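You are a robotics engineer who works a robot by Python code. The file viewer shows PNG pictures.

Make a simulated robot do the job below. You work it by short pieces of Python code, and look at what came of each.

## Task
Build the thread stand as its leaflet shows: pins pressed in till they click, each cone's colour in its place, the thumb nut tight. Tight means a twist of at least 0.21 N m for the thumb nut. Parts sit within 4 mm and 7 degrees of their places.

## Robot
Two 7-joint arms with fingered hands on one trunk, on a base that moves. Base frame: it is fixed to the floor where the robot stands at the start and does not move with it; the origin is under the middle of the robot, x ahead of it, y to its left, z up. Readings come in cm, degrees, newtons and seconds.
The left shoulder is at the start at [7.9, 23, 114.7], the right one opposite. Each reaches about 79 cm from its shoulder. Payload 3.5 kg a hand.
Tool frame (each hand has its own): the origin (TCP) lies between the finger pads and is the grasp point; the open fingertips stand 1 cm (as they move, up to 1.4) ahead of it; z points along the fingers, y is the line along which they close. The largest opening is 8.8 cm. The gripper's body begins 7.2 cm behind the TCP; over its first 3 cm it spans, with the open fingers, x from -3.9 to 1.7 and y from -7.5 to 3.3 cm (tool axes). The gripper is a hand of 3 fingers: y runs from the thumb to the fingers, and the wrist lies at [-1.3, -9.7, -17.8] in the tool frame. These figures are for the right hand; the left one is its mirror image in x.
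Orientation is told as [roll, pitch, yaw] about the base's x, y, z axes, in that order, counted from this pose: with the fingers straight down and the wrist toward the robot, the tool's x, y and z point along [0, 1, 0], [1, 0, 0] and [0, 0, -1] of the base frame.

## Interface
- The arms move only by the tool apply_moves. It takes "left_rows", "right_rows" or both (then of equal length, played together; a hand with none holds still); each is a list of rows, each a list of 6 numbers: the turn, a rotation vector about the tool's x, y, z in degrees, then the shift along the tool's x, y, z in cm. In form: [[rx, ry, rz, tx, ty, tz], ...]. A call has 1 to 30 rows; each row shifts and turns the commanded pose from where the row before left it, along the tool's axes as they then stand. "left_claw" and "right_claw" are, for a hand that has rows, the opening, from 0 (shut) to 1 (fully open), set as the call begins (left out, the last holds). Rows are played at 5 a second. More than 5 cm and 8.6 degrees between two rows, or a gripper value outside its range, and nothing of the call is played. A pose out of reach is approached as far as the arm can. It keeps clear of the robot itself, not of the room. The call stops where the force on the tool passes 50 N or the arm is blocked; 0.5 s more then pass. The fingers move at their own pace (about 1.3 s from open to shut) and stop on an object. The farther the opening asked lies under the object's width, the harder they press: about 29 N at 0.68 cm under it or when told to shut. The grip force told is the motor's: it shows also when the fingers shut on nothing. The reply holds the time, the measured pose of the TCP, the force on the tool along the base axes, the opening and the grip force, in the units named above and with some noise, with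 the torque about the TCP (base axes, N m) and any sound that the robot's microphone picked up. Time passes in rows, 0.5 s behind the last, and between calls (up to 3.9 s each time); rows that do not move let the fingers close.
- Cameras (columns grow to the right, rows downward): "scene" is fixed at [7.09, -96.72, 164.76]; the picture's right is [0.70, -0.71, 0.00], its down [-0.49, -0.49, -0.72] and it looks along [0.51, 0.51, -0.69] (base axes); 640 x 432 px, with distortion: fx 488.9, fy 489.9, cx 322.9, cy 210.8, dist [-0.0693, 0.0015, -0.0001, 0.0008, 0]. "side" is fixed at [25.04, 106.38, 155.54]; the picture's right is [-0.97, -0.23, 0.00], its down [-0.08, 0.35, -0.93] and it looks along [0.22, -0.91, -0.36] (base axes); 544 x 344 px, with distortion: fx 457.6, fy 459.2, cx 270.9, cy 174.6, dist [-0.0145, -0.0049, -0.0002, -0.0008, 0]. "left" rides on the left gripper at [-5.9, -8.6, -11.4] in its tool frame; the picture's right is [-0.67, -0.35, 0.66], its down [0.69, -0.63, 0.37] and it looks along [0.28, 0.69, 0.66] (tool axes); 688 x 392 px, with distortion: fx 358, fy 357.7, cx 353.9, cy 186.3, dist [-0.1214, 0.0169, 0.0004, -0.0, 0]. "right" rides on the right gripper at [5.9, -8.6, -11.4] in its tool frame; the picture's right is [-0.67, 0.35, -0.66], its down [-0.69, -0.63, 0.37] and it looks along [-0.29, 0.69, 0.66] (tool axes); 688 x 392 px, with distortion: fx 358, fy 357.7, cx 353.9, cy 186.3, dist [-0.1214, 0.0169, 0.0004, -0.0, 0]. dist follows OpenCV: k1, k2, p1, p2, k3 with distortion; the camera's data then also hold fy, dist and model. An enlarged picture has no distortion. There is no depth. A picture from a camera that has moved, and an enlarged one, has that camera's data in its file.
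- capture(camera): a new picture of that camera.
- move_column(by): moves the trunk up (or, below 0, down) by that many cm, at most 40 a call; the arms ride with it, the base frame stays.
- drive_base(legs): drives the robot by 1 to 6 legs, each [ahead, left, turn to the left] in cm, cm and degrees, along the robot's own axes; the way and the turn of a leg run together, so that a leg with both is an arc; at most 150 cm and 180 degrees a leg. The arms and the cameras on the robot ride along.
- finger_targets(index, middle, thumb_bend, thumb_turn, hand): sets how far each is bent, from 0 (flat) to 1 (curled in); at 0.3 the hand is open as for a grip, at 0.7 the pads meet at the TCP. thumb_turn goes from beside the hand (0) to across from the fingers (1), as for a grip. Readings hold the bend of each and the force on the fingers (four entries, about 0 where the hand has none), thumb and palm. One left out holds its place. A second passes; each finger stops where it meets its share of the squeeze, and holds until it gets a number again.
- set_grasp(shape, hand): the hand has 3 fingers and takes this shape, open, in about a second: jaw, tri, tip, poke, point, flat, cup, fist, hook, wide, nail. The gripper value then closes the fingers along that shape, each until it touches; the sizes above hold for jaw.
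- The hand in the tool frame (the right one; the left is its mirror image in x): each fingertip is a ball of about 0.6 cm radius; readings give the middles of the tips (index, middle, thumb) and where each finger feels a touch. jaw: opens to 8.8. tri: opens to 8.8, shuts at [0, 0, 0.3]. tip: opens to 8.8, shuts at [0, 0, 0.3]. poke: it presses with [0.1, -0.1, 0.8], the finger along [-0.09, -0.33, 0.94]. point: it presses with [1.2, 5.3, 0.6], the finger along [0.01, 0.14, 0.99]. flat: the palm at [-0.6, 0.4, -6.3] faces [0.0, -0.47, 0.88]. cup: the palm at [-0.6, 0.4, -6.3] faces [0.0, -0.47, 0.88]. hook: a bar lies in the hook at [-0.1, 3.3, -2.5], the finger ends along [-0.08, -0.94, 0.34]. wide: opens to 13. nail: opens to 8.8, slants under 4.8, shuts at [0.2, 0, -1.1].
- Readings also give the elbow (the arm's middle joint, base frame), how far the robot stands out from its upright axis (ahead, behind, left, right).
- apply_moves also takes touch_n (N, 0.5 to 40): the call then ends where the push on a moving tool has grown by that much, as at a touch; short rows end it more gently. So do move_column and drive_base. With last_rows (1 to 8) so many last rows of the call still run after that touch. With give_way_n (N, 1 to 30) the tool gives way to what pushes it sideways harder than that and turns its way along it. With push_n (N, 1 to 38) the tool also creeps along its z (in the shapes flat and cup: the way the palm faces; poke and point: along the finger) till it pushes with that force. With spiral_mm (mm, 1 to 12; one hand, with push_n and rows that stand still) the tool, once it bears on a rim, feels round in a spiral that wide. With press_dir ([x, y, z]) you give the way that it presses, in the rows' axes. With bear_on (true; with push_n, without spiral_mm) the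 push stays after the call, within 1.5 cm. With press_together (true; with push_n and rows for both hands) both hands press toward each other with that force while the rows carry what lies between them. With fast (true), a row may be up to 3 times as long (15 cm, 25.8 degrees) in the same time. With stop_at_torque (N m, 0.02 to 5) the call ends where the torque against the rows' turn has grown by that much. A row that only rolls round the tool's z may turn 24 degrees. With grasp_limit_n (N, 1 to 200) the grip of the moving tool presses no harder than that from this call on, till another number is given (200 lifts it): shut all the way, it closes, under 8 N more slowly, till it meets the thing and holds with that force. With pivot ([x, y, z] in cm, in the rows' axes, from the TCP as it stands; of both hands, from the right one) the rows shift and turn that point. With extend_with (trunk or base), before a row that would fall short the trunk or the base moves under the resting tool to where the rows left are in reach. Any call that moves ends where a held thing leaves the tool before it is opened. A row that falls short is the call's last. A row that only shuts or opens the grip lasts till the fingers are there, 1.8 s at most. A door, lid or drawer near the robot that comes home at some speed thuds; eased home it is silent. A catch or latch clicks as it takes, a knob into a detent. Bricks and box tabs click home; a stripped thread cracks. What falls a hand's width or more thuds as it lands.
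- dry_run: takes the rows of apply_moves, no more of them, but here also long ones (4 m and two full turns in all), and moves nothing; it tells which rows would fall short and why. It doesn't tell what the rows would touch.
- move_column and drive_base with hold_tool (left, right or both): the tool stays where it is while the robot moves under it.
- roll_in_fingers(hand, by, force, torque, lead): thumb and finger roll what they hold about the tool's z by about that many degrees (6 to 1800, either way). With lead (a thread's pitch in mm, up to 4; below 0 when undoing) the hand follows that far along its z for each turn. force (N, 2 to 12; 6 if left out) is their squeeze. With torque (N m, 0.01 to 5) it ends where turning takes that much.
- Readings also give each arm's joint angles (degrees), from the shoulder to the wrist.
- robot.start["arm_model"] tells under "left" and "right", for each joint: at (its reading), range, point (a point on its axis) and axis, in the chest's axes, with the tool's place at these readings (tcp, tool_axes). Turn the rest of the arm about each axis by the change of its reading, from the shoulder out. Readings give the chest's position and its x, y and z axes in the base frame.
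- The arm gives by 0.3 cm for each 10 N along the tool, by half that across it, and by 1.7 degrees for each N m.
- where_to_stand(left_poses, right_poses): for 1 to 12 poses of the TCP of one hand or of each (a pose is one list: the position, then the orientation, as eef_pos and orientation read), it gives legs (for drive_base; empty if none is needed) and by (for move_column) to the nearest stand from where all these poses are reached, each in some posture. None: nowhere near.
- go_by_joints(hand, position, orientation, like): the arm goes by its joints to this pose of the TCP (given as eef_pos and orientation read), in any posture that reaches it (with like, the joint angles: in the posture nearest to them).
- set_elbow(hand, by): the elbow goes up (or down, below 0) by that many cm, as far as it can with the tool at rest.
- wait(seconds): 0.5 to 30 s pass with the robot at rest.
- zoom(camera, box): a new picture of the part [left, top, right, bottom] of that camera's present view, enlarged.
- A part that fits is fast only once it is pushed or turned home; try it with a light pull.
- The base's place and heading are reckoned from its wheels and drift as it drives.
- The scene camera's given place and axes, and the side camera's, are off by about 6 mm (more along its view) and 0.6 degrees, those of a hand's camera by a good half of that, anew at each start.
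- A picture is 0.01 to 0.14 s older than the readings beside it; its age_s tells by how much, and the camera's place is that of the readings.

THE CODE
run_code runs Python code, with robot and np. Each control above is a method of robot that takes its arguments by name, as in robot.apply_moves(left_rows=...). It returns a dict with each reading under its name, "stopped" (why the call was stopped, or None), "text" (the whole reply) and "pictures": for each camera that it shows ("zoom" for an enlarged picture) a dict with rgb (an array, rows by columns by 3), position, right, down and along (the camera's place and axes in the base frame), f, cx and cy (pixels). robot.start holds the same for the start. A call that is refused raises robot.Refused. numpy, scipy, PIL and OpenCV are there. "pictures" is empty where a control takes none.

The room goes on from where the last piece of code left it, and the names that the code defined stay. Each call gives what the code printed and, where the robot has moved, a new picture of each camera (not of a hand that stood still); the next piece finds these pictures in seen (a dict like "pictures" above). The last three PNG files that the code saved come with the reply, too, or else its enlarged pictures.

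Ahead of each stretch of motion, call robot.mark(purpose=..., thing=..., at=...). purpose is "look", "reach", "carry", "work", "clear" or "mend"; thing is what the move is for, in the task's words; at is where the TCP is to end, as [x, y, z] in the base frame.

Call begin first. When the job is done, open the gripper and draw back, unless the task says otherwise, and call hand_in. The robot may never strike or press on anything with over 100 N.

Request:
begin()

```text
The code runs in /workdir/runs/start0.
clock: 0.0
left_eef_pos: [46.79, -6.16, 119.75]
left_orientation: [0.1, 0.1, 0.0]
left_force: [-0.7, 0.1, 0.2]
left_moment: [0.01, 0.0, 0.04]
left_finger_gap: 8.77
left_finger_force: 0.0
left_shape: jaw
left_bend: [0.3, 0.3, 0.3, 0.97]
left_finger forces: [0.1, 0.0, 0.1, 0.0, 0.0, 0.1]
left_fingertips: [[-0.5, 4.94, 0.24], [0.88, 4.99, 0.29], [-0.01, -4.86, 0.12]]
left_joint angles: [139.8, 36.6, -83.6, 88.5, 128.1, -104.0, 114.7]
left_elbow: [30.52, 23.29, 134.93]
right_eef_pos: [33.97, -44.64, 112.05]
right_orientation: [0.1, 0.1, 0.1]
right_force: [0.3, -0.4, -0.9]
right_moment: [-0.02, -0.01, 0.01]
right_finger_gap: 8.74
right_finger_force: 0.2
right_shape: jaw
right_bend: [0.3, 0.3, 0.3, 0.97]
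right_finger forces: [0.0, 0.0, 0.1, 0.0, 0.0, 0.0]
right_fingertips: [[0.52, 4.98, 0.2], [-0.86, 5.05, 0.31], [0.01, -5.02, 0.12]]
right_joint angles: [-33.7, 85.8, 79.3, 120.9, 130.5, -105.1, 55.3]
right_elbow: [1.0, -53.91, 114.87]
trunk travel left (down, up): [-20.0, 25.5]
robot x, y, heading: [-0.1, -0.14, -0.0]
stands out: [53.2, 23.0, 30.3, 60.6]
chest position: [2.31, -0.15, 112.09]
chest axes: [[0.9849, 0.0003, -0.1731], [0.0, 1.0, 0.0018], [0.1731, -0.0018, 0.9849]]
at 0 s; pictures: scene, right, left, side
```

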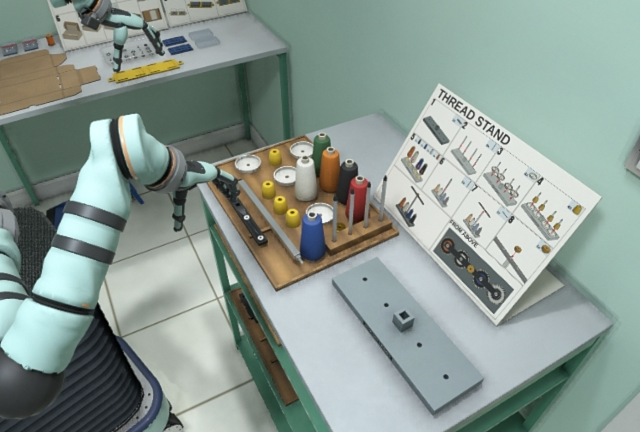

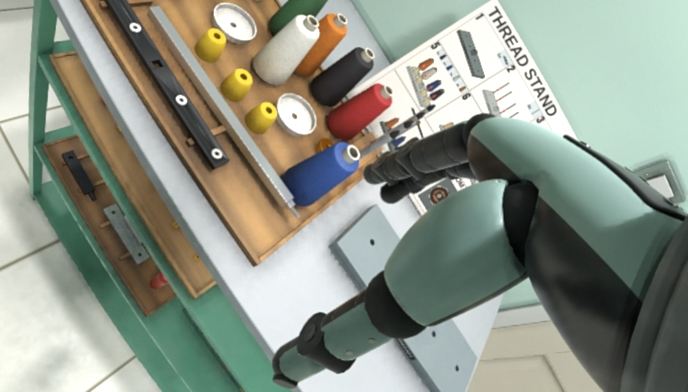

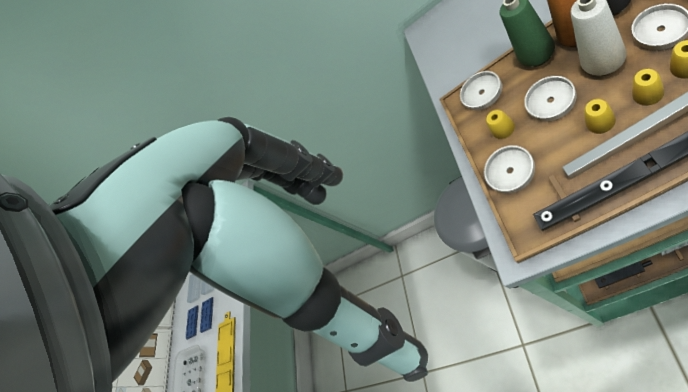

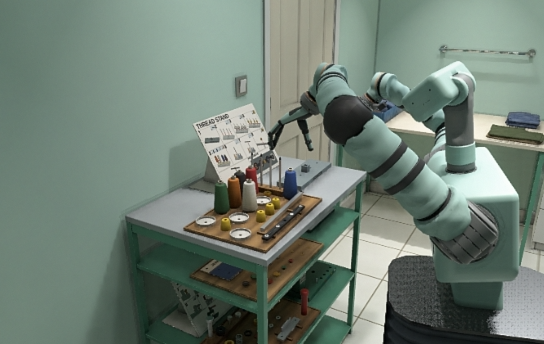

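```python
from PIL import Image
import json
def sv(r,name,key='zoom'):
    p=r['pictures'][key]; Image.fromarray(np.asarray(p['rgb']).astype('uint8')).save(name); return p
r=robot.zoom(camera='scene',box=[380,80,610,330]); p=sv(r,'a.png'); print(p['rgb'].shape, {k:v for k,v in p.items() if k!='rgb'})
r=robot.zoom(camera='scene',box=[195,120,405,295]); sv(r,'b.png')
r=robot.zoom(camera='scene',box=[320,245,500,420]); sv(r,'c.png')
print(robot.start.keys()); print(robot.start['arm_model'])
```

```text
(435, 640, 3) {'position': array([  7.09, -96.72, 164.76]), 'right': array([ 0.7032, -0.711 ,  0.    ]), 'down': array([-0.492 , -0.4866, -0.7219]), 'along': array([ 0.5132,  0.5076, -0.692 ]), 'f': 828.3, 'cx': 57.7, 'cy': 227.7, 'age_s': 0.033}
dict_keys(['stopped', 'text', 'clock', 'left_eef_pos', 'left_orientation', 'left_force', 'left_moment', 'left_finger_gap', 'left_finger_force', 'left_shape', 'left_bend', 'left_finger forces', 'left_fingertips', 'left_joint angles', 'left_elbow', 'right_eef_pos', 'right_orientation', 'right_force', 'right_moment', 'right_finger_gap', 'right_finger_force', 'right_shape', 'right_bend', 'right_finger forces', 'right_fingertips', 'right_joint angles', 'right_elbow', 'trunk travel left (down, up)', 'robot x, y, heading', 'stands out', 'chest position', 'chest axes', 'pictures', 'arm_model'])
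{'left': {'at': [139.85, 36.63, -83.59, 88.52, 128.12, -103.99, 114.73], 'range': [[-66.0, 170.0], [-23.0, 147.0], [-147.0, 147.0], [2.0, 144.0], [-164.0, 164.0], [-164.0, 164.0], [-172.0, 172.0]], 'point': [[3.73, 17.51, 0.05], [5.01, 23.21, 3.4], [10.48, 24.17, 10.52], [23.63, 23.55, 27.24], [26.68, 14.89, 30.02], [29.46, -4.32, 31.11], [33.49, -4.33, 27.36]], 'axis': [[0.0004, -0.9559, -0.2938], [-0.7658, -0.1892, 0.6146], [-0.6062, -0.1062, -0.7882], [0.785, 0.079, -0.6144], [-0.1431, 0.9881, -0.0558], [-0.9018, 0.3623, -0.2356], [-0.7318, 0.0022, 0.6816]], 'slides': [False, False, False, False, False, False, False], 'tcp': [42.1, -5.64, 15.29], 'tool_axes': [[0.0006, 1.0, -0.0026], [0.9847, -0.0002, 0.1742], [0.1742, -0.0027, -0.9847]]}, 'right': {'at': [-33.72, 85.81, 79.3, 120.9, 130.49, -105.11, 55.25], 'range': [[-66.0, 170.0], [-23.0, 147.0], [-147.0, 147.0], [2.0, 144.0], [-164.0, 164.0], [-164.0, 164.0], [-172.0, 172.0]], 'point': [[3.72, -17.1, 0.12], [2.61, -23.74, 0.45], [0.78, -32.58, 0.33], [-1.59, -53.64, 2.18], [5.03, -52.84, 9.08], [18.07, -45.51, 21.49], [22.09, -45.52, 17.74]], 'axis': [[-0.001, -0.9548, 0.2972], [-0.8329, 0.1653, 0.5282], [-0.2027, -0.9792, -0.0132], [-0.7228, 0.1405, 0.6766], [0.671, 0.377, 0.6385], [0.8509, -0.4934, 0.1805], [0.7315, -0.0017, -0.6819]], 'slides': [False, False, False, False, False, False, False], 'tcp': [30.7, -44.28, 5.66], 'tool_axes': [[0.0002, 1.0, -0.0023], [0.9848, 0.0002, 0.1738], [0.1738, -0.0023, -0.9848]]}}
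at 0 s; pictures: a.png, b.png, c.png
```

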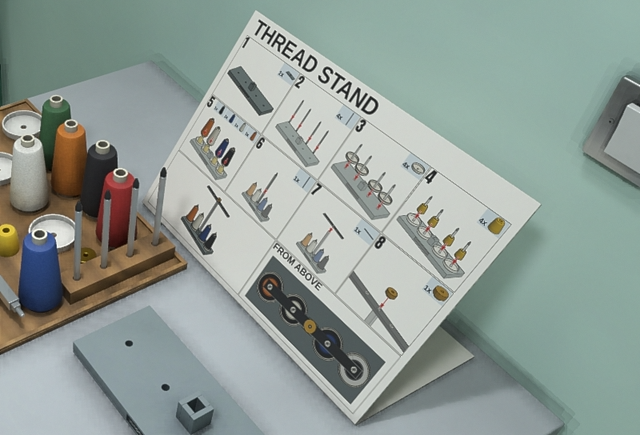

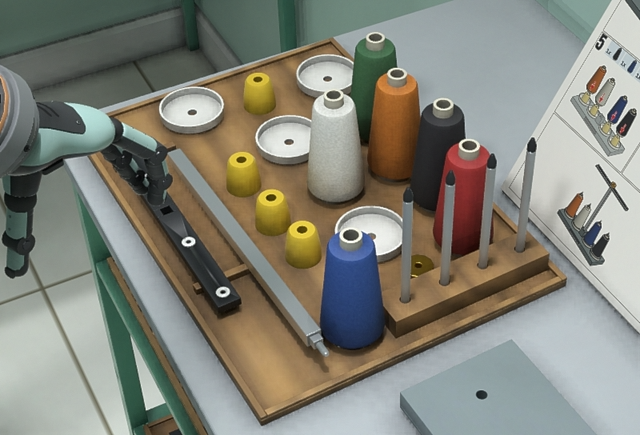

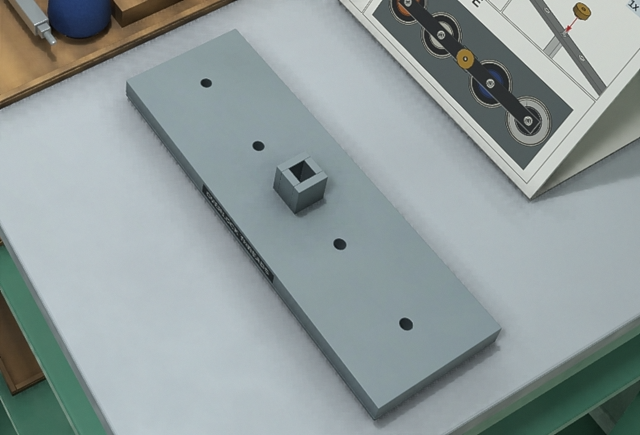

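```python
r=robot.zoom(camera='scene',box=[415,95,521,167]); p=sv(r,'a.png'); print(p['rgb'].shape,p['f'])
r=robot.zoom(camera='scene',box=[385,130,491,202]); sv(r,'b.png')
r=robot.zoom(camera='scene',box=[475,145,581,217]); sv(r,'c.png')
```

```text
(435, 640, 3) 2879.3
at 0 s; pictures: a.png, b.png, c.png
```

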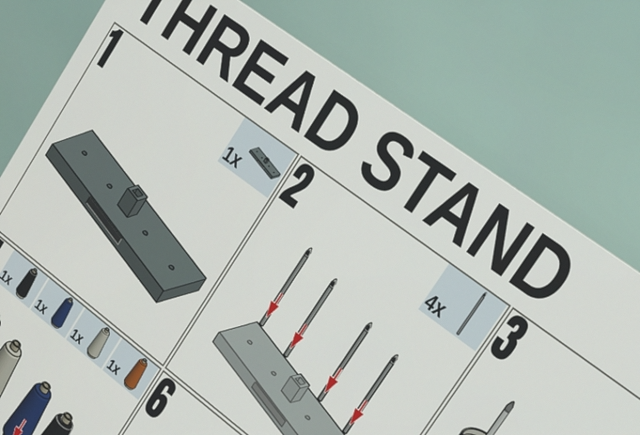

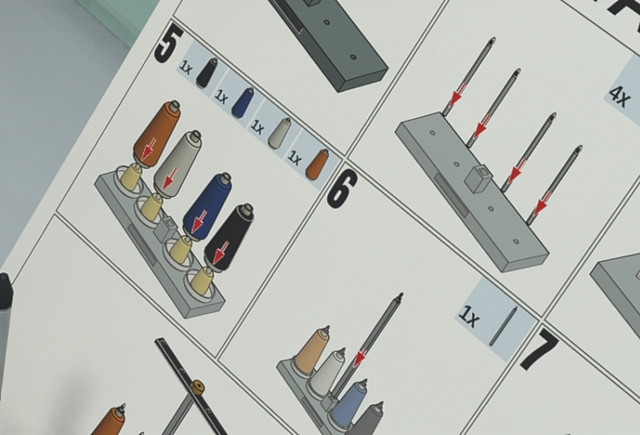

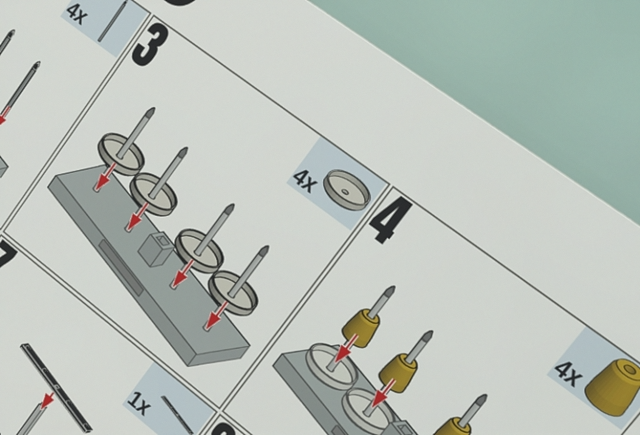

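```python
r=robot.zoom(camera='scene',box=[385,170,491,242]); p=sv(r,'a.png'); print(p['rgb'].shape,p['f'])
r=robot.zoom(camera='scene',box=[470,200,576,285]); sv(r,'b.png')
r=robot.zoom(camera='scene',box=[420,225,526,320]); sv(r,'c.png')
```

```text
(435, 640, 3) 2916.2
at 0 s; pictures: a.png, b.png, c.png
```

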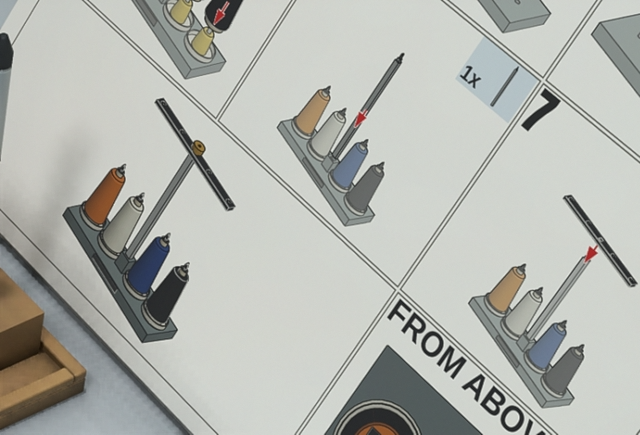

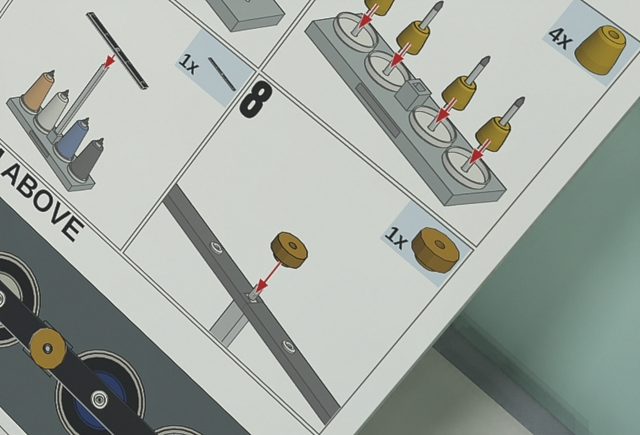

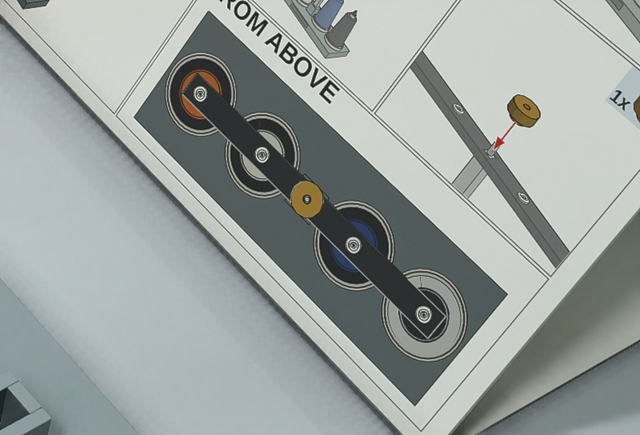

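```python
Z={}
def zoom(cam,box,name,key=None):
    r=robot.zoom(camera=cam,box=box); p=sv(r,name); Z[key or name]=p; return p
zoom('scene',[305,165,411,255],'a.png','s_pins')
zoom('scene',[200,160,306,240],'b.png','s_bar')
zoom('scene',[240,210,346,290],'c.png','s_mast')
for k,v in Z.items(): print(k,v['rgb'].shape,v['f'],v['cx'],v['cy'])
```

```text
s_pins (435, 640, 3) 2363.3 149.8 221.3
s_bar (435, 640, 3) 2651.8 701.0 276.2
s_mast (435, 640, 3) 2654.6 483.2 4.1
at 0 s; pictures: a.png, b.png, c.png
```

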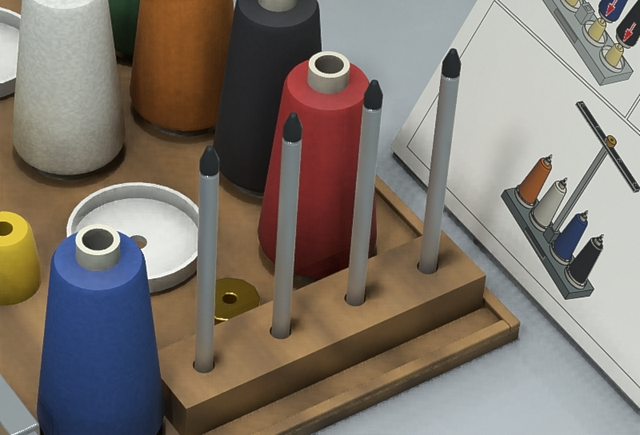

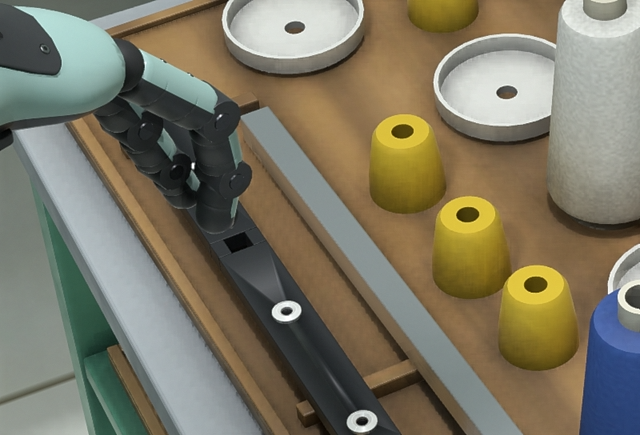

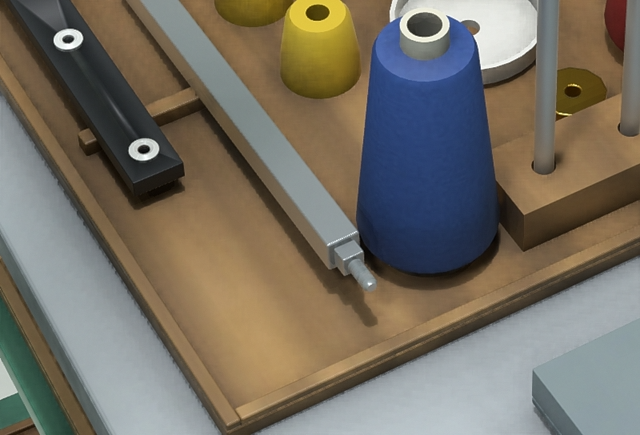

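```python
zoom('side',[175,150,345,260],'a.png','d_all')
zoom('side',[245,145,336,215],'b.png','d_pins')
zoom('side',[225,185,316,250],'c.png','d_bar')
for k,v in Z.items(): print(k,v['rgb'].shape,v['f'],v['cx'],v['cy'])
```

```text
s_pins (435, 640, 3) 2363.3 149.8 221.3
s_bar (435, 640, 3) 2651.8 701.0 276.2
s_mast (435, 640, 3) 2654.6 483.2 4.1
d_all (346, 544, 3) 1440.7 306.1 77.1
d_pins (346, 544, 3) 2265.7 174.8 146.0
d_bar (346, 544, 3) 2439.9 274.1 -55.5
at 0 s; pictures: a.png, b.png, c.png
```

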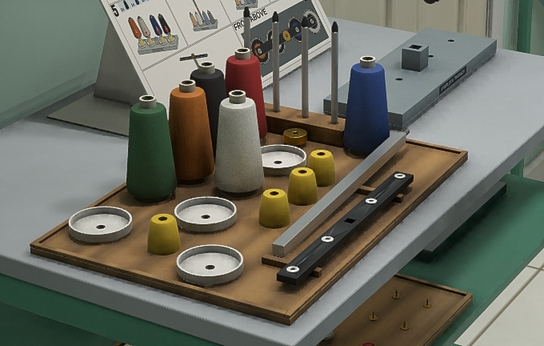

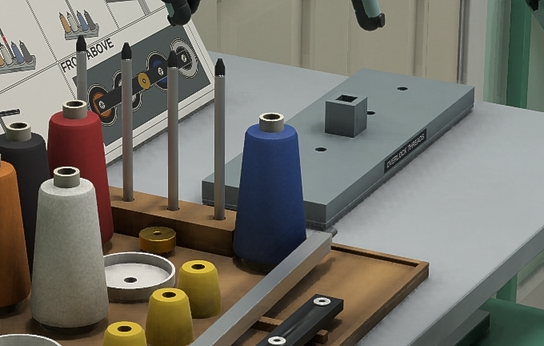

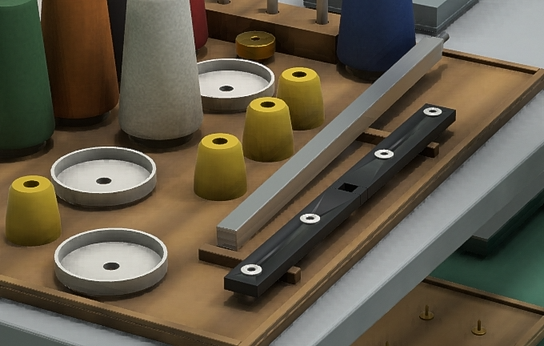

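```python
zoom('right',[90,0,440,230],'a.png','r_all')
zoom('right',[280,80,450,200],'b.png','r_pins')
zoom('left',[430,0,688,260],'c.png','l_all')
for k,v in Z.items(): print(k,v['rgb'].shape,v['f'],v['cx'],v['cy'],v['position'])
```

```text
s_pins (435, 640, 3) 2363.3 149.8 221.3 [  7.09 -96.72 164.76]
s_bar (435, 640, 3) 2651.8 701.0 276.2 [  7.09 -96.72 164.76]
s_mast (435, 640, 3) 2654.6 483.2 4.1 [  7.09 -96.72 164.76]
d_all (346, 544, 3) 1440.7 306.1 77.1 [ 25.04 106.38 155.54]
d_pins (346, 544, 3) 2265.7 174.8 146.0 [ 25.04 106.38 155.54]
d_bar (346, 544, 3) 2439.9 274.1 -55.5 [ 25.04 106.38 155.54]
r_all (389, 688, 3) 543.6 500.1 317.2 [ 25.49 -38.85 123.53]
r_pins (389, 688, 3) 1136.4 307.5 344.7 [ 25.49 -38.85 123.53]
l_all (389, 688, 3) 458.7 121.7 281.4 [ 38.1  -12.03 131.02]
at 0 s; pictures: a.png, b.png, c.png
```

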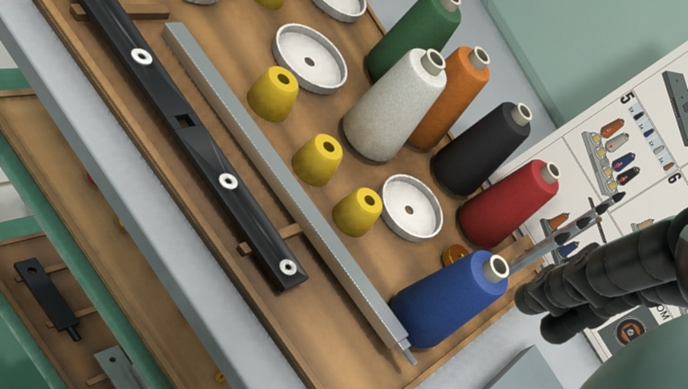

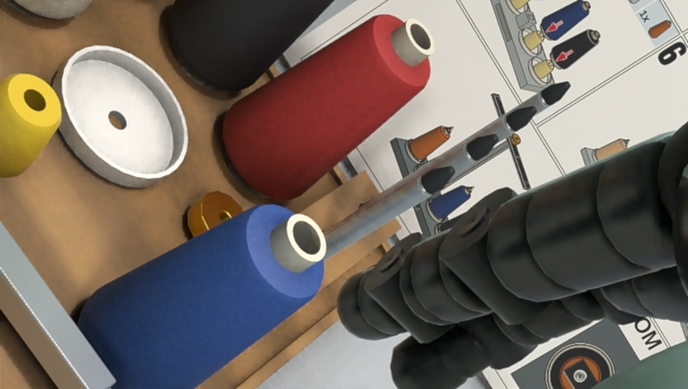

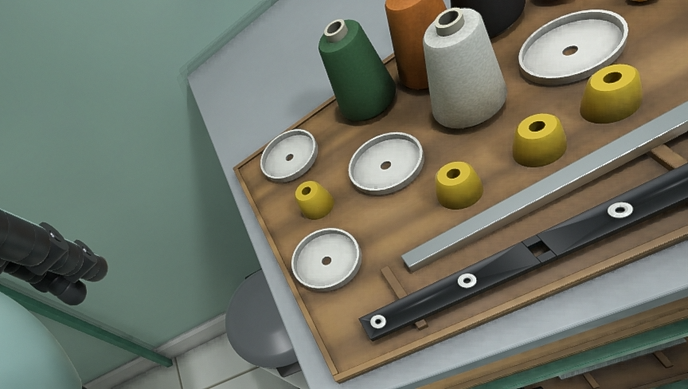

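```python
import cv2
from scipy.spatial.transform import Rotation as Rot
from scipy.optimize import least_squares
np.set_printoptions(precision=2,suppress=True,linewidth=150)
for k,v in robot.start['pictures'].items(): print(k,{a:b for a,b in v.items() if a!='rgb'})
def camR(p):
    R=np.array([p['right'],p['down'],p['along']],float).T
    U,_,Vt=np.linalg.svd(R); return U@Vt
def ray(p,u,v):
    if 'dist' in p and p['dist'] is not None:
        K=np.array([[p['f'],0,p['cx']],[0,p.get('fy',p['f']),p['cy']],[0,0,1]])
        n=cv2.undistortPoints(np.array([[[u,v]]],float),K,np.array(p['dist'],float))[0,0]
        d=np.array([n[0],n[1],1])
    else: d=np.array([(u-p['cx'])/p['f'],(v-p['cy'])/p['f'],1])
    d=camR(p)@d; return np.array(p['position'],float),d/np.linalg.norm(d)
def proj(p,X):
    X=np.atleast_2d(np.array(X,float)); c=(X-np.array(p['position']))@camR(p)
    x=c[:,0]/c[:,2]; y=c[:,1]/c[:,2]
    if 'dist' in p and p['dist'] is not None:
        k1,k2,p1,p2,k3=p['dist']; r2=x*x+y*y; s=1+k1*r2+k2*r2*r2+k3*r2**3
        x,y=x*s+2*p1*x*y+p2*(r2+2*x*x),y*s+p1*(r2+2*y*y)+2*p2*x*y
    o=np.c_[p['f']*x+p['cx'],p.get('fy',p['f'])*y+p['cy']]
    return o[0] if len(o)==1 else o
def tri(obs):
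    A=np.zeros((3,3));b=np.zeros(3);L=[]
    for p,u,v in obs:
        o,d=ray(p,u,v);M=np.eye(3)-np.outer(d,d);A+=M;b+=M@o;L.append((o,M))
    X=np.linalg.solve(A,b); return X,np.array([np.linalg.norm(M@(X-o)) for o,M in L])
def onz(p,u,v,z):
    o,d=ray(p,u,v); return o+d*(z-o[2])/d[2]
zoom('scene',[195,120,405,295],'x.png','s_all')
zoom('scene',[320,245,500,420],'x.png','s_base')
F={
'pin0':[('s_pins',210,146),('d_pins',220,58),('r_pins',455,172)],
'pin1':[('s_pins',294,112),('d_pins',174,50),('r_pins',499,141)],
'pin2':[('s_pins',375,80),('d_pins',127,43),('r_pins',537,110)],
'pin3':[('s_pins',453,48),('d_pins',83,36),('r_pins',570,84)],
'blue':[('s_pins',98,239),('d_pins',271,117),('r_pins',306,238)],
'red':[('s_pins',329,64),('d_pins',74,104),('r_pins',420,36)],
'white':[('s_all',333,98),('d_pins',66,171),('r_all',435,60),('l_all',449,17)],
'orange':[('s_all',397,73),('d_all',186,83),('r_all',480,55)],
'black':[('s_all',443,103),('d_all',206,65),('r_all',523,112)],
'green':[('s_all',375,37),('d_all',148,98),('l_all',334,26)],
'nut':[('s_pins',230,298),('d_pins',157,233)],
'h0':[('s_bar',535,284),('d_bar',299,74),('r_all',369,200)],
'h1':[('s_bar',468,214),('d_bar',267,104),('r_all',329,146),('l_all',612,76)],
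'h2':[('s_bar',402,131),('d_bar',220,141),('r_all',284,78),('l_all',537,126)],
'h3':[('s_all',258,79),('d_bar',32,184),('l_all',306,190)],
'dishA':[('s_pins',137,242),('d_bar',227,88),('r_pins',117,119),('l_all',570,50)],
'dishB':[('s_bar',507,92),('d_bar',103,181),('r_all',309,62),('l_all',386,165)],
'dishC':[('s_bar',294,27),('d_bar',111,266),('l_all',326,260)],
'dishD':[('s_all',327,78),('d_all',101,226),('l_all',289,157)],
'eye0':[('s_mast',144,149),('d_bar',433,111),('r_all',288,267)],
'eye1':[('s_mast',68,39),('d_bar',384,154),('r_all',228,181),('l_all',620,210)],
'eye2':[('d_bar',310,218),('r_all',142,56),('l_all',466,281)],
'eye3':[('d_bar',251,269),('l_all',378,321)],
'b0':[('s_base',206,83)],
'b1':[('s_base',258,146),('d_pins',321,149)],
'b2':[('s_base',339,244),('d_pins',371,113)],
'b3':[('s_base',406,323),('d_pins',402,89)],
'sock':[('s_base',301,171),('d_pins',346,97)],
'stud':[('s_mast',371,287),('r_all',413,361)],
}
for k,o in F.items():
    if len(o)>1:
        X,e=tri([(Z[a],u,v) for a,u,v in o]); print(k,X,e)
```

```text
scene {'position': array([  7.09, -96.72, 164.76]), 'right': array([ 0.7 , -0.71,  0.  ]), 'down': array([-0.49, -0.49, -0.72]), 'along': array([ 0.51,  0.51, -0.69]), 'f': 488.9, 'cx': 322.9, 'cy': 210.8, 'fy': 489.9, 'dist': array([-0.07,  0.  , -0.  ,  0.  ,  0.  ]), 'model': 'radial', 'age_s': 0.033}
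right {'position': array([ 25.49, -38.85, 123.53]), 'right': array([ 0.35, -0.67,  0.65]), 'down': array([-0.63, -0.68, -0.37]), 'along': array([ 0.69, -0.28, -0.66]), 'f': 358.0, 'cx': 353.9, 'cy': 186.3, 'fy': 357.7, 'dist': array([-0.12,  0.02,  0.  , -0.  ,  0.  ]), 'model': 'radial', 'age_s': 0.03}
left {'position': array([ 38.1 , -12.03, 131.02]), 'right': array([-0.35, -0.67, -0.66]), 'down': array([-0.63,  0.69, -0.36]), 'along': array([ 0.69,  0.28, -0.66]), 'f': 358.0, 'cx': 353.9, 'cy': 186.3, 'fy': 357.7, 'dist': array([-0.12,  0.02,  0.  , -0.  ,  0.  ]), 'model': 'radial', 'age_s': 0.02}
side {'position': array([ 25.04, 106.38, 155.54]), 'right': array([-0.97, -0.23,  0.  ]), 'down': array([-0.08,  0.35, -0.93]), 'along': array([ 0.22, -0.91, -0.36]), 'f': 457.6, 'cx': 270.9, 'cy': 174.6, 'fy': 459.2, 'dist': array([-0.01, -0.  , -0.  , -0.  ,  0.  ]), 'model': 'radial', 'age_s': 0.044}
pin0 [ 58.71 -49.35 102.  ] [0.27 0.48 0.68]
pin1 [ 62.47 -50.41 102.03] [0.22 0.52 0.67]
pin2 [ 66.34 -51.39 102.  ] [0.24 0.55 0.72]
pin3 [ 70.1  -52.37 102.02] [0.19 0.61 0.74]
blue [ 54.48 -47.24  98.41] [0.31 0.44 0.7 ]
red [ 69.22 -46.66  98.47] [0.34 0.51 0.78]
white [ 66.25 -33.21  98.33] [0.73 0.39 0.85 0.57]
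orange [ 72.38 -35.14  98.42] [0.4  0.49 0.8 ]
black [ 71.94 -41.19  98.4 ] [0.33 0.52 0.74]
green [ 75.03 -29.31  98.33] [0.32 0.3  0.61]
nut [ 62.89 -46.62  88.12] [0.02 0.02]
h0 [ 57.8  -37.54  90.26] [0.43 0.44 0.82]
h1 [ 58.04 -33.72  91.24] [0.62 1.93 1.11 2.43]
h2 [ 59.3  -28.25  91.36] [0.71 2.42 1.42 3.04]
h3 [ 69.76 -17.78  90.14] [0.39 0.31 0.7 ]
dishA [ 63.76 -40.3   87.32] [0.54 0.58 0.83 0.58]
dishB [ 67.71 -24.93  87.36] [0.66 0.54 0.93 0.46]
dishC [ 63.77 -14.13  87.22] [0.47 0.26 0.74]
dishD [ 77.35 -19.9   87.35] [0.39 0.27 0.65]
eye0 [ 48.81 -37.13  88.64] [0.4  0.42 0.8 ]
eye1 [ 50.93 -29.97  88.52] [0.62 0.54 0.8  0.51]
eye2 [ 53.74 -20.29  88.75] [0.79 0.68 0.32]
eye3 [ 55.32 -13.22  88.68] [0.48 0.48]
b1 [ 53.97 -67.08  88.1 ] [0.09 0.09]
b2 [ 51.35 -76.71  88.12] [0.18 0.18]
b3 [ 49.65 -83.64  88.08] [0.2 0.2]
sock [ 52.7  -71.88  91.09] [0.04 0.04]
stud [ 49.98 -48.81  89.36] [0.55 0.55]
at 0 s; pictures: x.png
```

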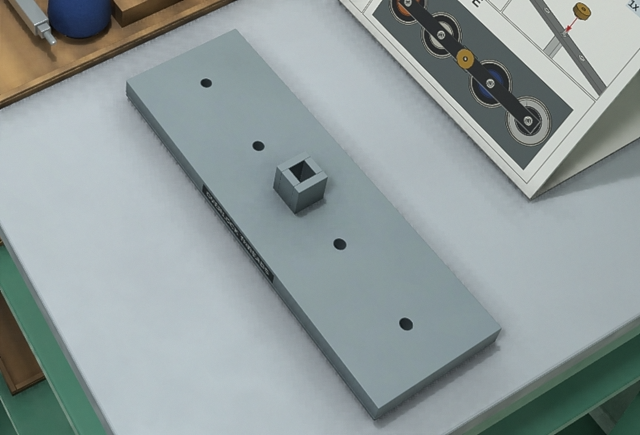

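```python
F['h0'].append(('l_all',612,76)); F['h1'][-1]=('l_all',537,126); F['h2'][-1]=('l_all',456,173)
camof={'s':'scene','d':'side','r':'right','l':'left'}
def corr(p,c):
    q=dict(p); R=camR(p); R2=R@Rot.from_rotvec(np.radians(c[3:])).as_matrix()
    q['position']=np.array(p['position'])+R@c[:3]; q['right'],q['down'],q['along']=R2.T; return q
names=[k for k in F if len(F[k])>1]
cams=['scene','side','right','left']
sig={'scene':[.6,.6,.9,.6,.6,.6],'side':[.6,.6,.9,.6,.6,.6],'right':[.3,.3,.3,.35,.35,.35],'left':[.3,.3,.3,.35,.35,.35]}
X0=np.array([tri([(Z[a],u,v) for a,u,v in F[k]])[0] for k in names])
def res(x):
    C={c:x[6*i:6*i+6] for i,c in enumerate(cams)}; X=x[24:].reshape(-1,3); o=[]
    P={a:corr(Z[a],C[camof[a[0]]]) for a in Z}
    for k,Xk in zip(names,X):
        for a,u,v in F[k]: o+=list((proj(P[a],Xk)-[u,v])/1.2)
    for c in cams: o+=list(C[c]/sig[c])
    return np.array(o)
s=least_squares(res,np.r_[np.zeros(24),X0.ravel()],loss='soft_l1')
C={c:s.x[6*i:6*i+6] for i,c in enumerate(cams)}; W=dict(zip(names,s.x[24:].reshape(-1,3)))
print(C, np.sqrt(np.mean(s.fun**2)))
P={a:corr(Z[a],C[camof[a[0]]]) for a in Z}
W['b0']=onz(P['s_base'],206,83,W['b1'][2])
d=W['b0']-W['b3']; th=np.arctan2(-d[0],d[1]); print('row',np.degrees(th), np.degrees(np.arctan2(*(W['pin3']-W['pin0'])[[1,0]])))
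RT=Rot.from_euler('z',th).as_matrix()
for k in W: print(k,W[k],RT.T@W[k],[np.round(np.linalg.norm(proj(P[a],W[k])-[u,v]),1) for a,u,v in F[k]])
```

```text
{'scene': array([0.31, 0.09, 0.22, 0.37, 0.21, 0.32]), 'side': array([-0.2 , -0.  , -0.05,  0.19, -0.17,  0.43]), 'right': array([-0.25, -0.05,  0.04, -0.01, -0.15, -0.49]), 'left': array([ 0.  , -0.09, -0.28,  0.1 ,  0.16, -0.06])} 0.43328709732817283
row -14.94706890475524 -14.793860228518138
pin0 [ 59.33 -49.38 102.07] [ 70.06 -32.41 102.07] [np.float64(0.5), np.float64(0.7), np.float64(0.5)]
pin1 [ 63.12 -50.45 102.08] [ 74.   -32.46 102.08] [np.float64(1.6), np.float64(0.6), np.float64(1.0)]
pin2 [ 67.02 -51.43 102.08] [ 78.02 -32.4  102.08] [np.float64(0.2), np.float64(0.9), np.float64(0.4)]
pin3 [ 70.83 -52.42 102.1 ] [ 81.96 -32.38 102.1 ] [np.float64(0.3), np.float64(1.6), np.float64(0.4)]
blue [ 55.07 -47.23  98.45] [ 65.39 -31.43  98.45] [np.float64(0.1), np.float64(0.2), np.float64(0.2)]
red [ 69.9  -46.65  98.52] [ 79.56 -27.05  98.52] [np.float64(1.0), np.float64(0.5), np.float64(0.5)]
white [ 66.69 -33.3   98.48] [ 73.02 -14.98  98.48] [np.float64(2.7), np.float64(1.3), np.float64(0.5), np.float64(0.4)]
orange [ 73.07 -35.07  98.47] [ 79.64 -15.03  98.47] [np.float64(0.2), np.float64(0.7), np.float64(0.8)]
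black [ 72.63 -41.16  98.45] [ 80.79 -21.03  98.45] [np.float64(0.8), np.float64(0.4), np.float64(1.1)]
green [ 75.66 -29.74  98.63] [80.77 -9.22 98.63] [np.float64(0.2), np.float64(0.3), np.float64(0.4)]
nut [ 63.67 -46.83  88.57] [ 73.59 -28.82  88.57] [np.float64(0.2), np.float64(0.4)]
h0 [ 58.39 -37.5   90.34] [ 66.08 -21.17  90.34] [np.float64(0.4), np.float64(0.3), np.float64(0.4), np.float64(1.0)]
h1 [ 59.32 -32.39  90.35] [ 65.67 -16.    90.35] [np.float64(0.3), np.float64(0.4), np.float64(0.5), np.float64(0.6)]
h2 [ 60.88 -26.43  90.39] [65.63 -9.83 90.39] [np.float64(0.1), np.float64(0.6), np.float64(1.4), np.float64(2.2)]
h3 [ 70.39 -18.1   90.42] [72.67  0.67 90.42] [np.float64(0.5), np.float64(0.5), np.float64(0.4)]
dishA [ 64.14 -40.42  87.47] [ 72.39 -22.51  87.47] [np.float64(0.6), np.float64(0.9), np.float64(0.4), np.float64(0.5)]
dishB [ 68.13 -25.03  87.48] [72.28 -6.61 87.48] [np.float64(0.2), np.float64(0.6), np.float64(0.5), np.float64(0.7)]
dishC [ 64.38 -14.38  87.53] [65.91  2.71 87.53] [np.float64(0.3), np.float64(0.3), np.float64(0.8)]
dishD [ 78.03 -20.25  87.66] [80.61  0.57 87.66] [np.float64(0.1), np.float64(0.3), np.float64(0.3)]
eye0 [ 49.35 -37.09  88.76] [ 57.24 -23.1   88.76] [np.float64(0.6), np.float64(0.6), np.float64(0.6)]
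eye1 [ 51.23 -30.08  88.73] [ 57.26 -15.85  88.73] [np.float64(0.4), np.float64(0.4), np.float64(0.2), np.float64(0.4)]
eye2 [ 53.84 -20.4   88.81] [57.28 -5.82 88.81] [np.float64(0.4), np.float64(0.6), np.float64(0.6)]
eye3 [ 55.73 -13.52  88.79] [57.33  1.31 88.79] [np.float64(0.0), np.float64(0.0)]
b1 [ 54.67 -67.21  88.51] [ 70.16 -50.84  88.51] [np.float64(0.3), np.float64(0.3)]
b2 [ 52.01 -76.8   88.53] [ 70.06 -60.79  88.53] [np.float64(0.3), np.float64(0.4)]
b3 [ 50.28 -83.71  88.48] [ 70.17 -67.91  88.48] [np.float64(0.2), np.float64(0.2)]
sock [ 53.35 -72.01  91.49] [ 70.12 -55.81  91.49] [np.float64(1.0), np.float64(1.2)]
stud [ 50.61 -48.67  88.91] [ 61.45 -33.97  88.91] [np.float64(0.4), np.float64(0.9)]
b0 [ 56.53 -60.29  88.51] [ 70.17 -43.67  88.51] [np.float64(0.0)]
at 0 s; pictures: none, as the robot has not moved
```

```python
from PIL import ImageDraw
def T2B(X): return np.array(X,float)@RT.T
def B2T(X): return np.array(X,float)@RT
SZ={'scene':(640,432),'side':(544,344),'right':(688,392),'left':(688,392)}
base_pics=robot.start['pictures']
def zat(cam,XT,mag=6,name=None,pic=None):
    p0=corr((pic or base_pics)[cam],C[cam]); u,v=proj(p0,T2B(XT)); w,h=SZ[cam]; w/=mag*2; h/=mag*2
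    u=min(max(u,w),SZ[cam][0]-w); v=min(max(v,h),SZ[cam][1]-h)
    r=robot.zoom(camera=cam,box=[int(round(a)) for a in [u-w,v-h,u+w,v+h]]); p=r['pictures']['zoom']
    p['cam']=cam
    return p
def cp(p): return corr(p,C[p['cam']])
def circ(c,r,n=48):
    t=np.linspace(0,2*np.pi,n+1); return np.array(c)+np.c_[r*np.cos(t),r*np.sin(t),0*t]
def show(p,name,lines=(),sc=2,crop=None,col=(255,0,255)):
    im=Image.fromarray(np.asarray(p['rgb']).astype('uint8')); 
    if crop is None: crop=(0,0,im.width,im.height)
    im=im.crop(crop); im=im.resize((int(im.width*sc),int(im.height*sc)),Image.BICUBIC); d=ImageDraw.Draw(im)
    for L in lines:
        q=np.atleast_2d(proj(cp(p),T2B(L))); q=(q-np.array(crop[:2])+.5)*sc-.5
        if len(q)==1: x,y=q[0]; d.line([x-5,y,x+5,y],fill=col); d.line([x,y-5,x,y+5],fill=col)
        else: d.line([tuple(a) for a in q],fill=col,width=1)
    if name: im.save(name)
    return im
WT={k:B2T(v) for k,v in W.items()}
z1=zat('side',WT['dishB']+[-2,3,1]); show(z1,'a.png')
z2=zat('right',WT['dishA']+[-3,0,1],5); show(z2,'b.png')
z3=zat('left',WT['dishB']+[-3,0,1],5); show(z3,'c.png')
```

```text
at 0 s; pictures: a.png, b.png, c.png
```

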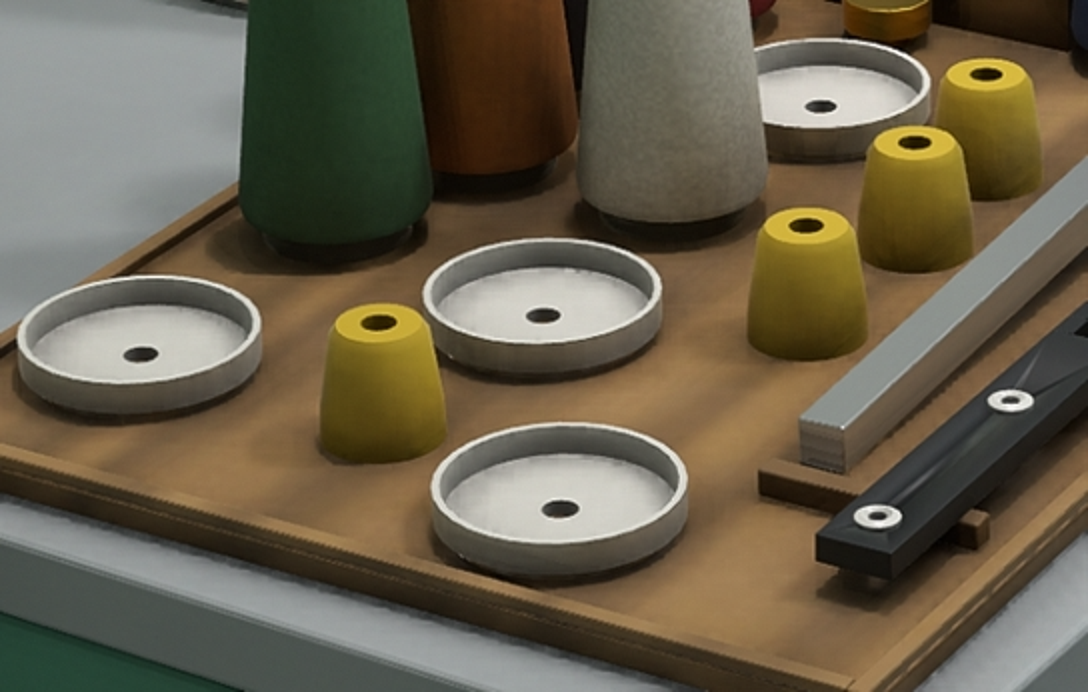

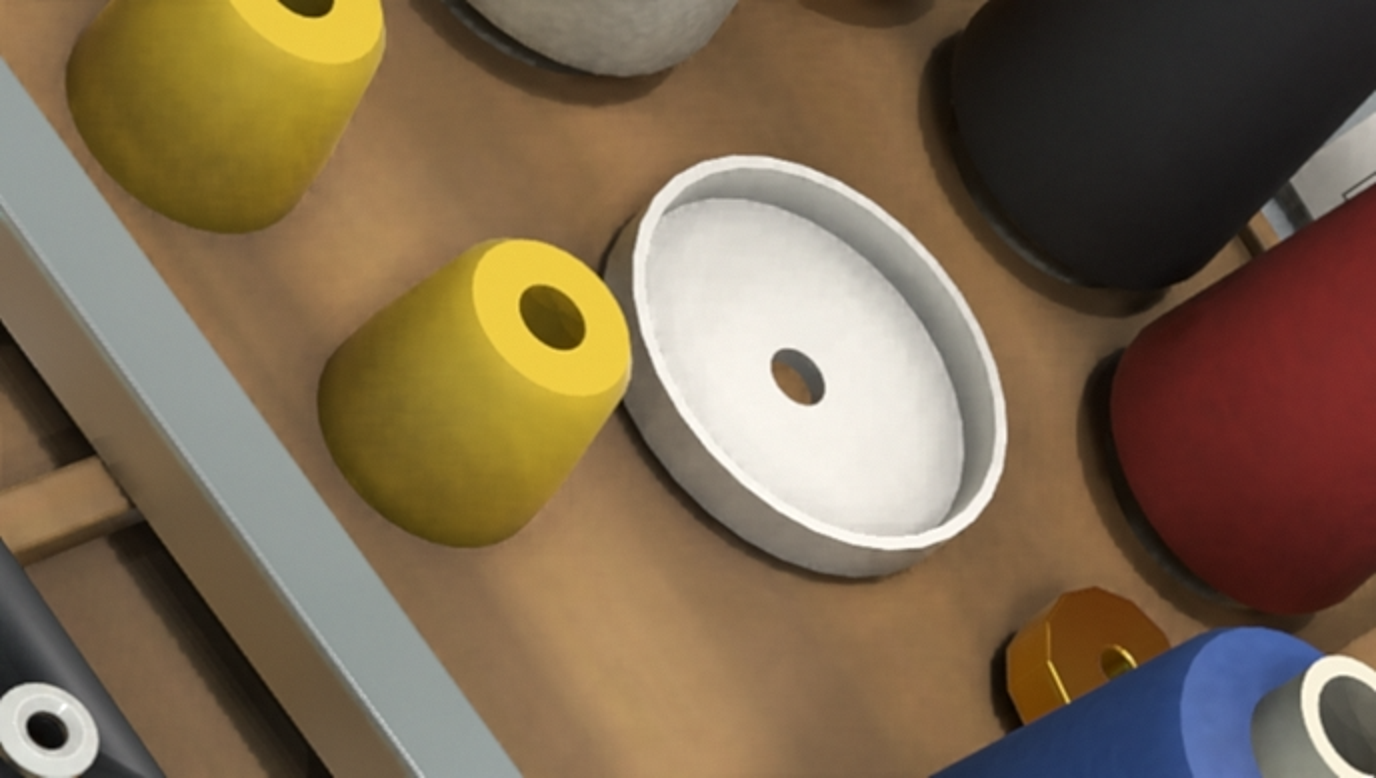

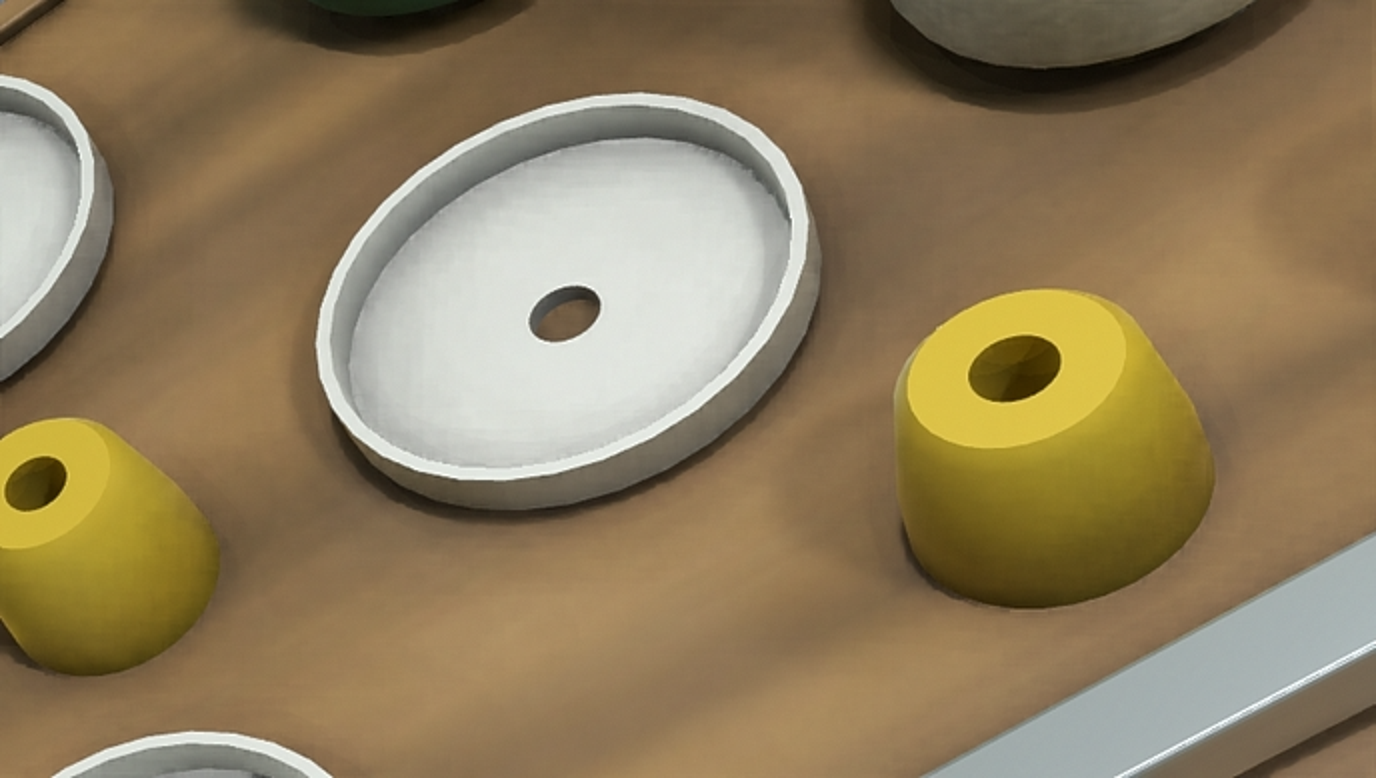

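```python
zt=87.15
def dishL(c,r=3.3,h=1.15): 
    return [circ([c[0],c[1],c[2]-.3+h],r),circ([c[0],c[1],c[2]-.3],r),circ(c,.46)]
def holdL(c): return [circ(c,1.1),circ(c,.46),circ(c-np.array([0,0,3.2]),1.65)]
L=sum([dishL(WT['dish'+a]) for a in 'ABCD'],[])+sum([holdL(WT['h%d'%i]) for i in range(4)],[])
show(z1,'a.png',L);show(z2,'b.png',L);show(z3,'c.png',L)
```

```text
at 0 s; pictures: a.png, b.png, c.png
```

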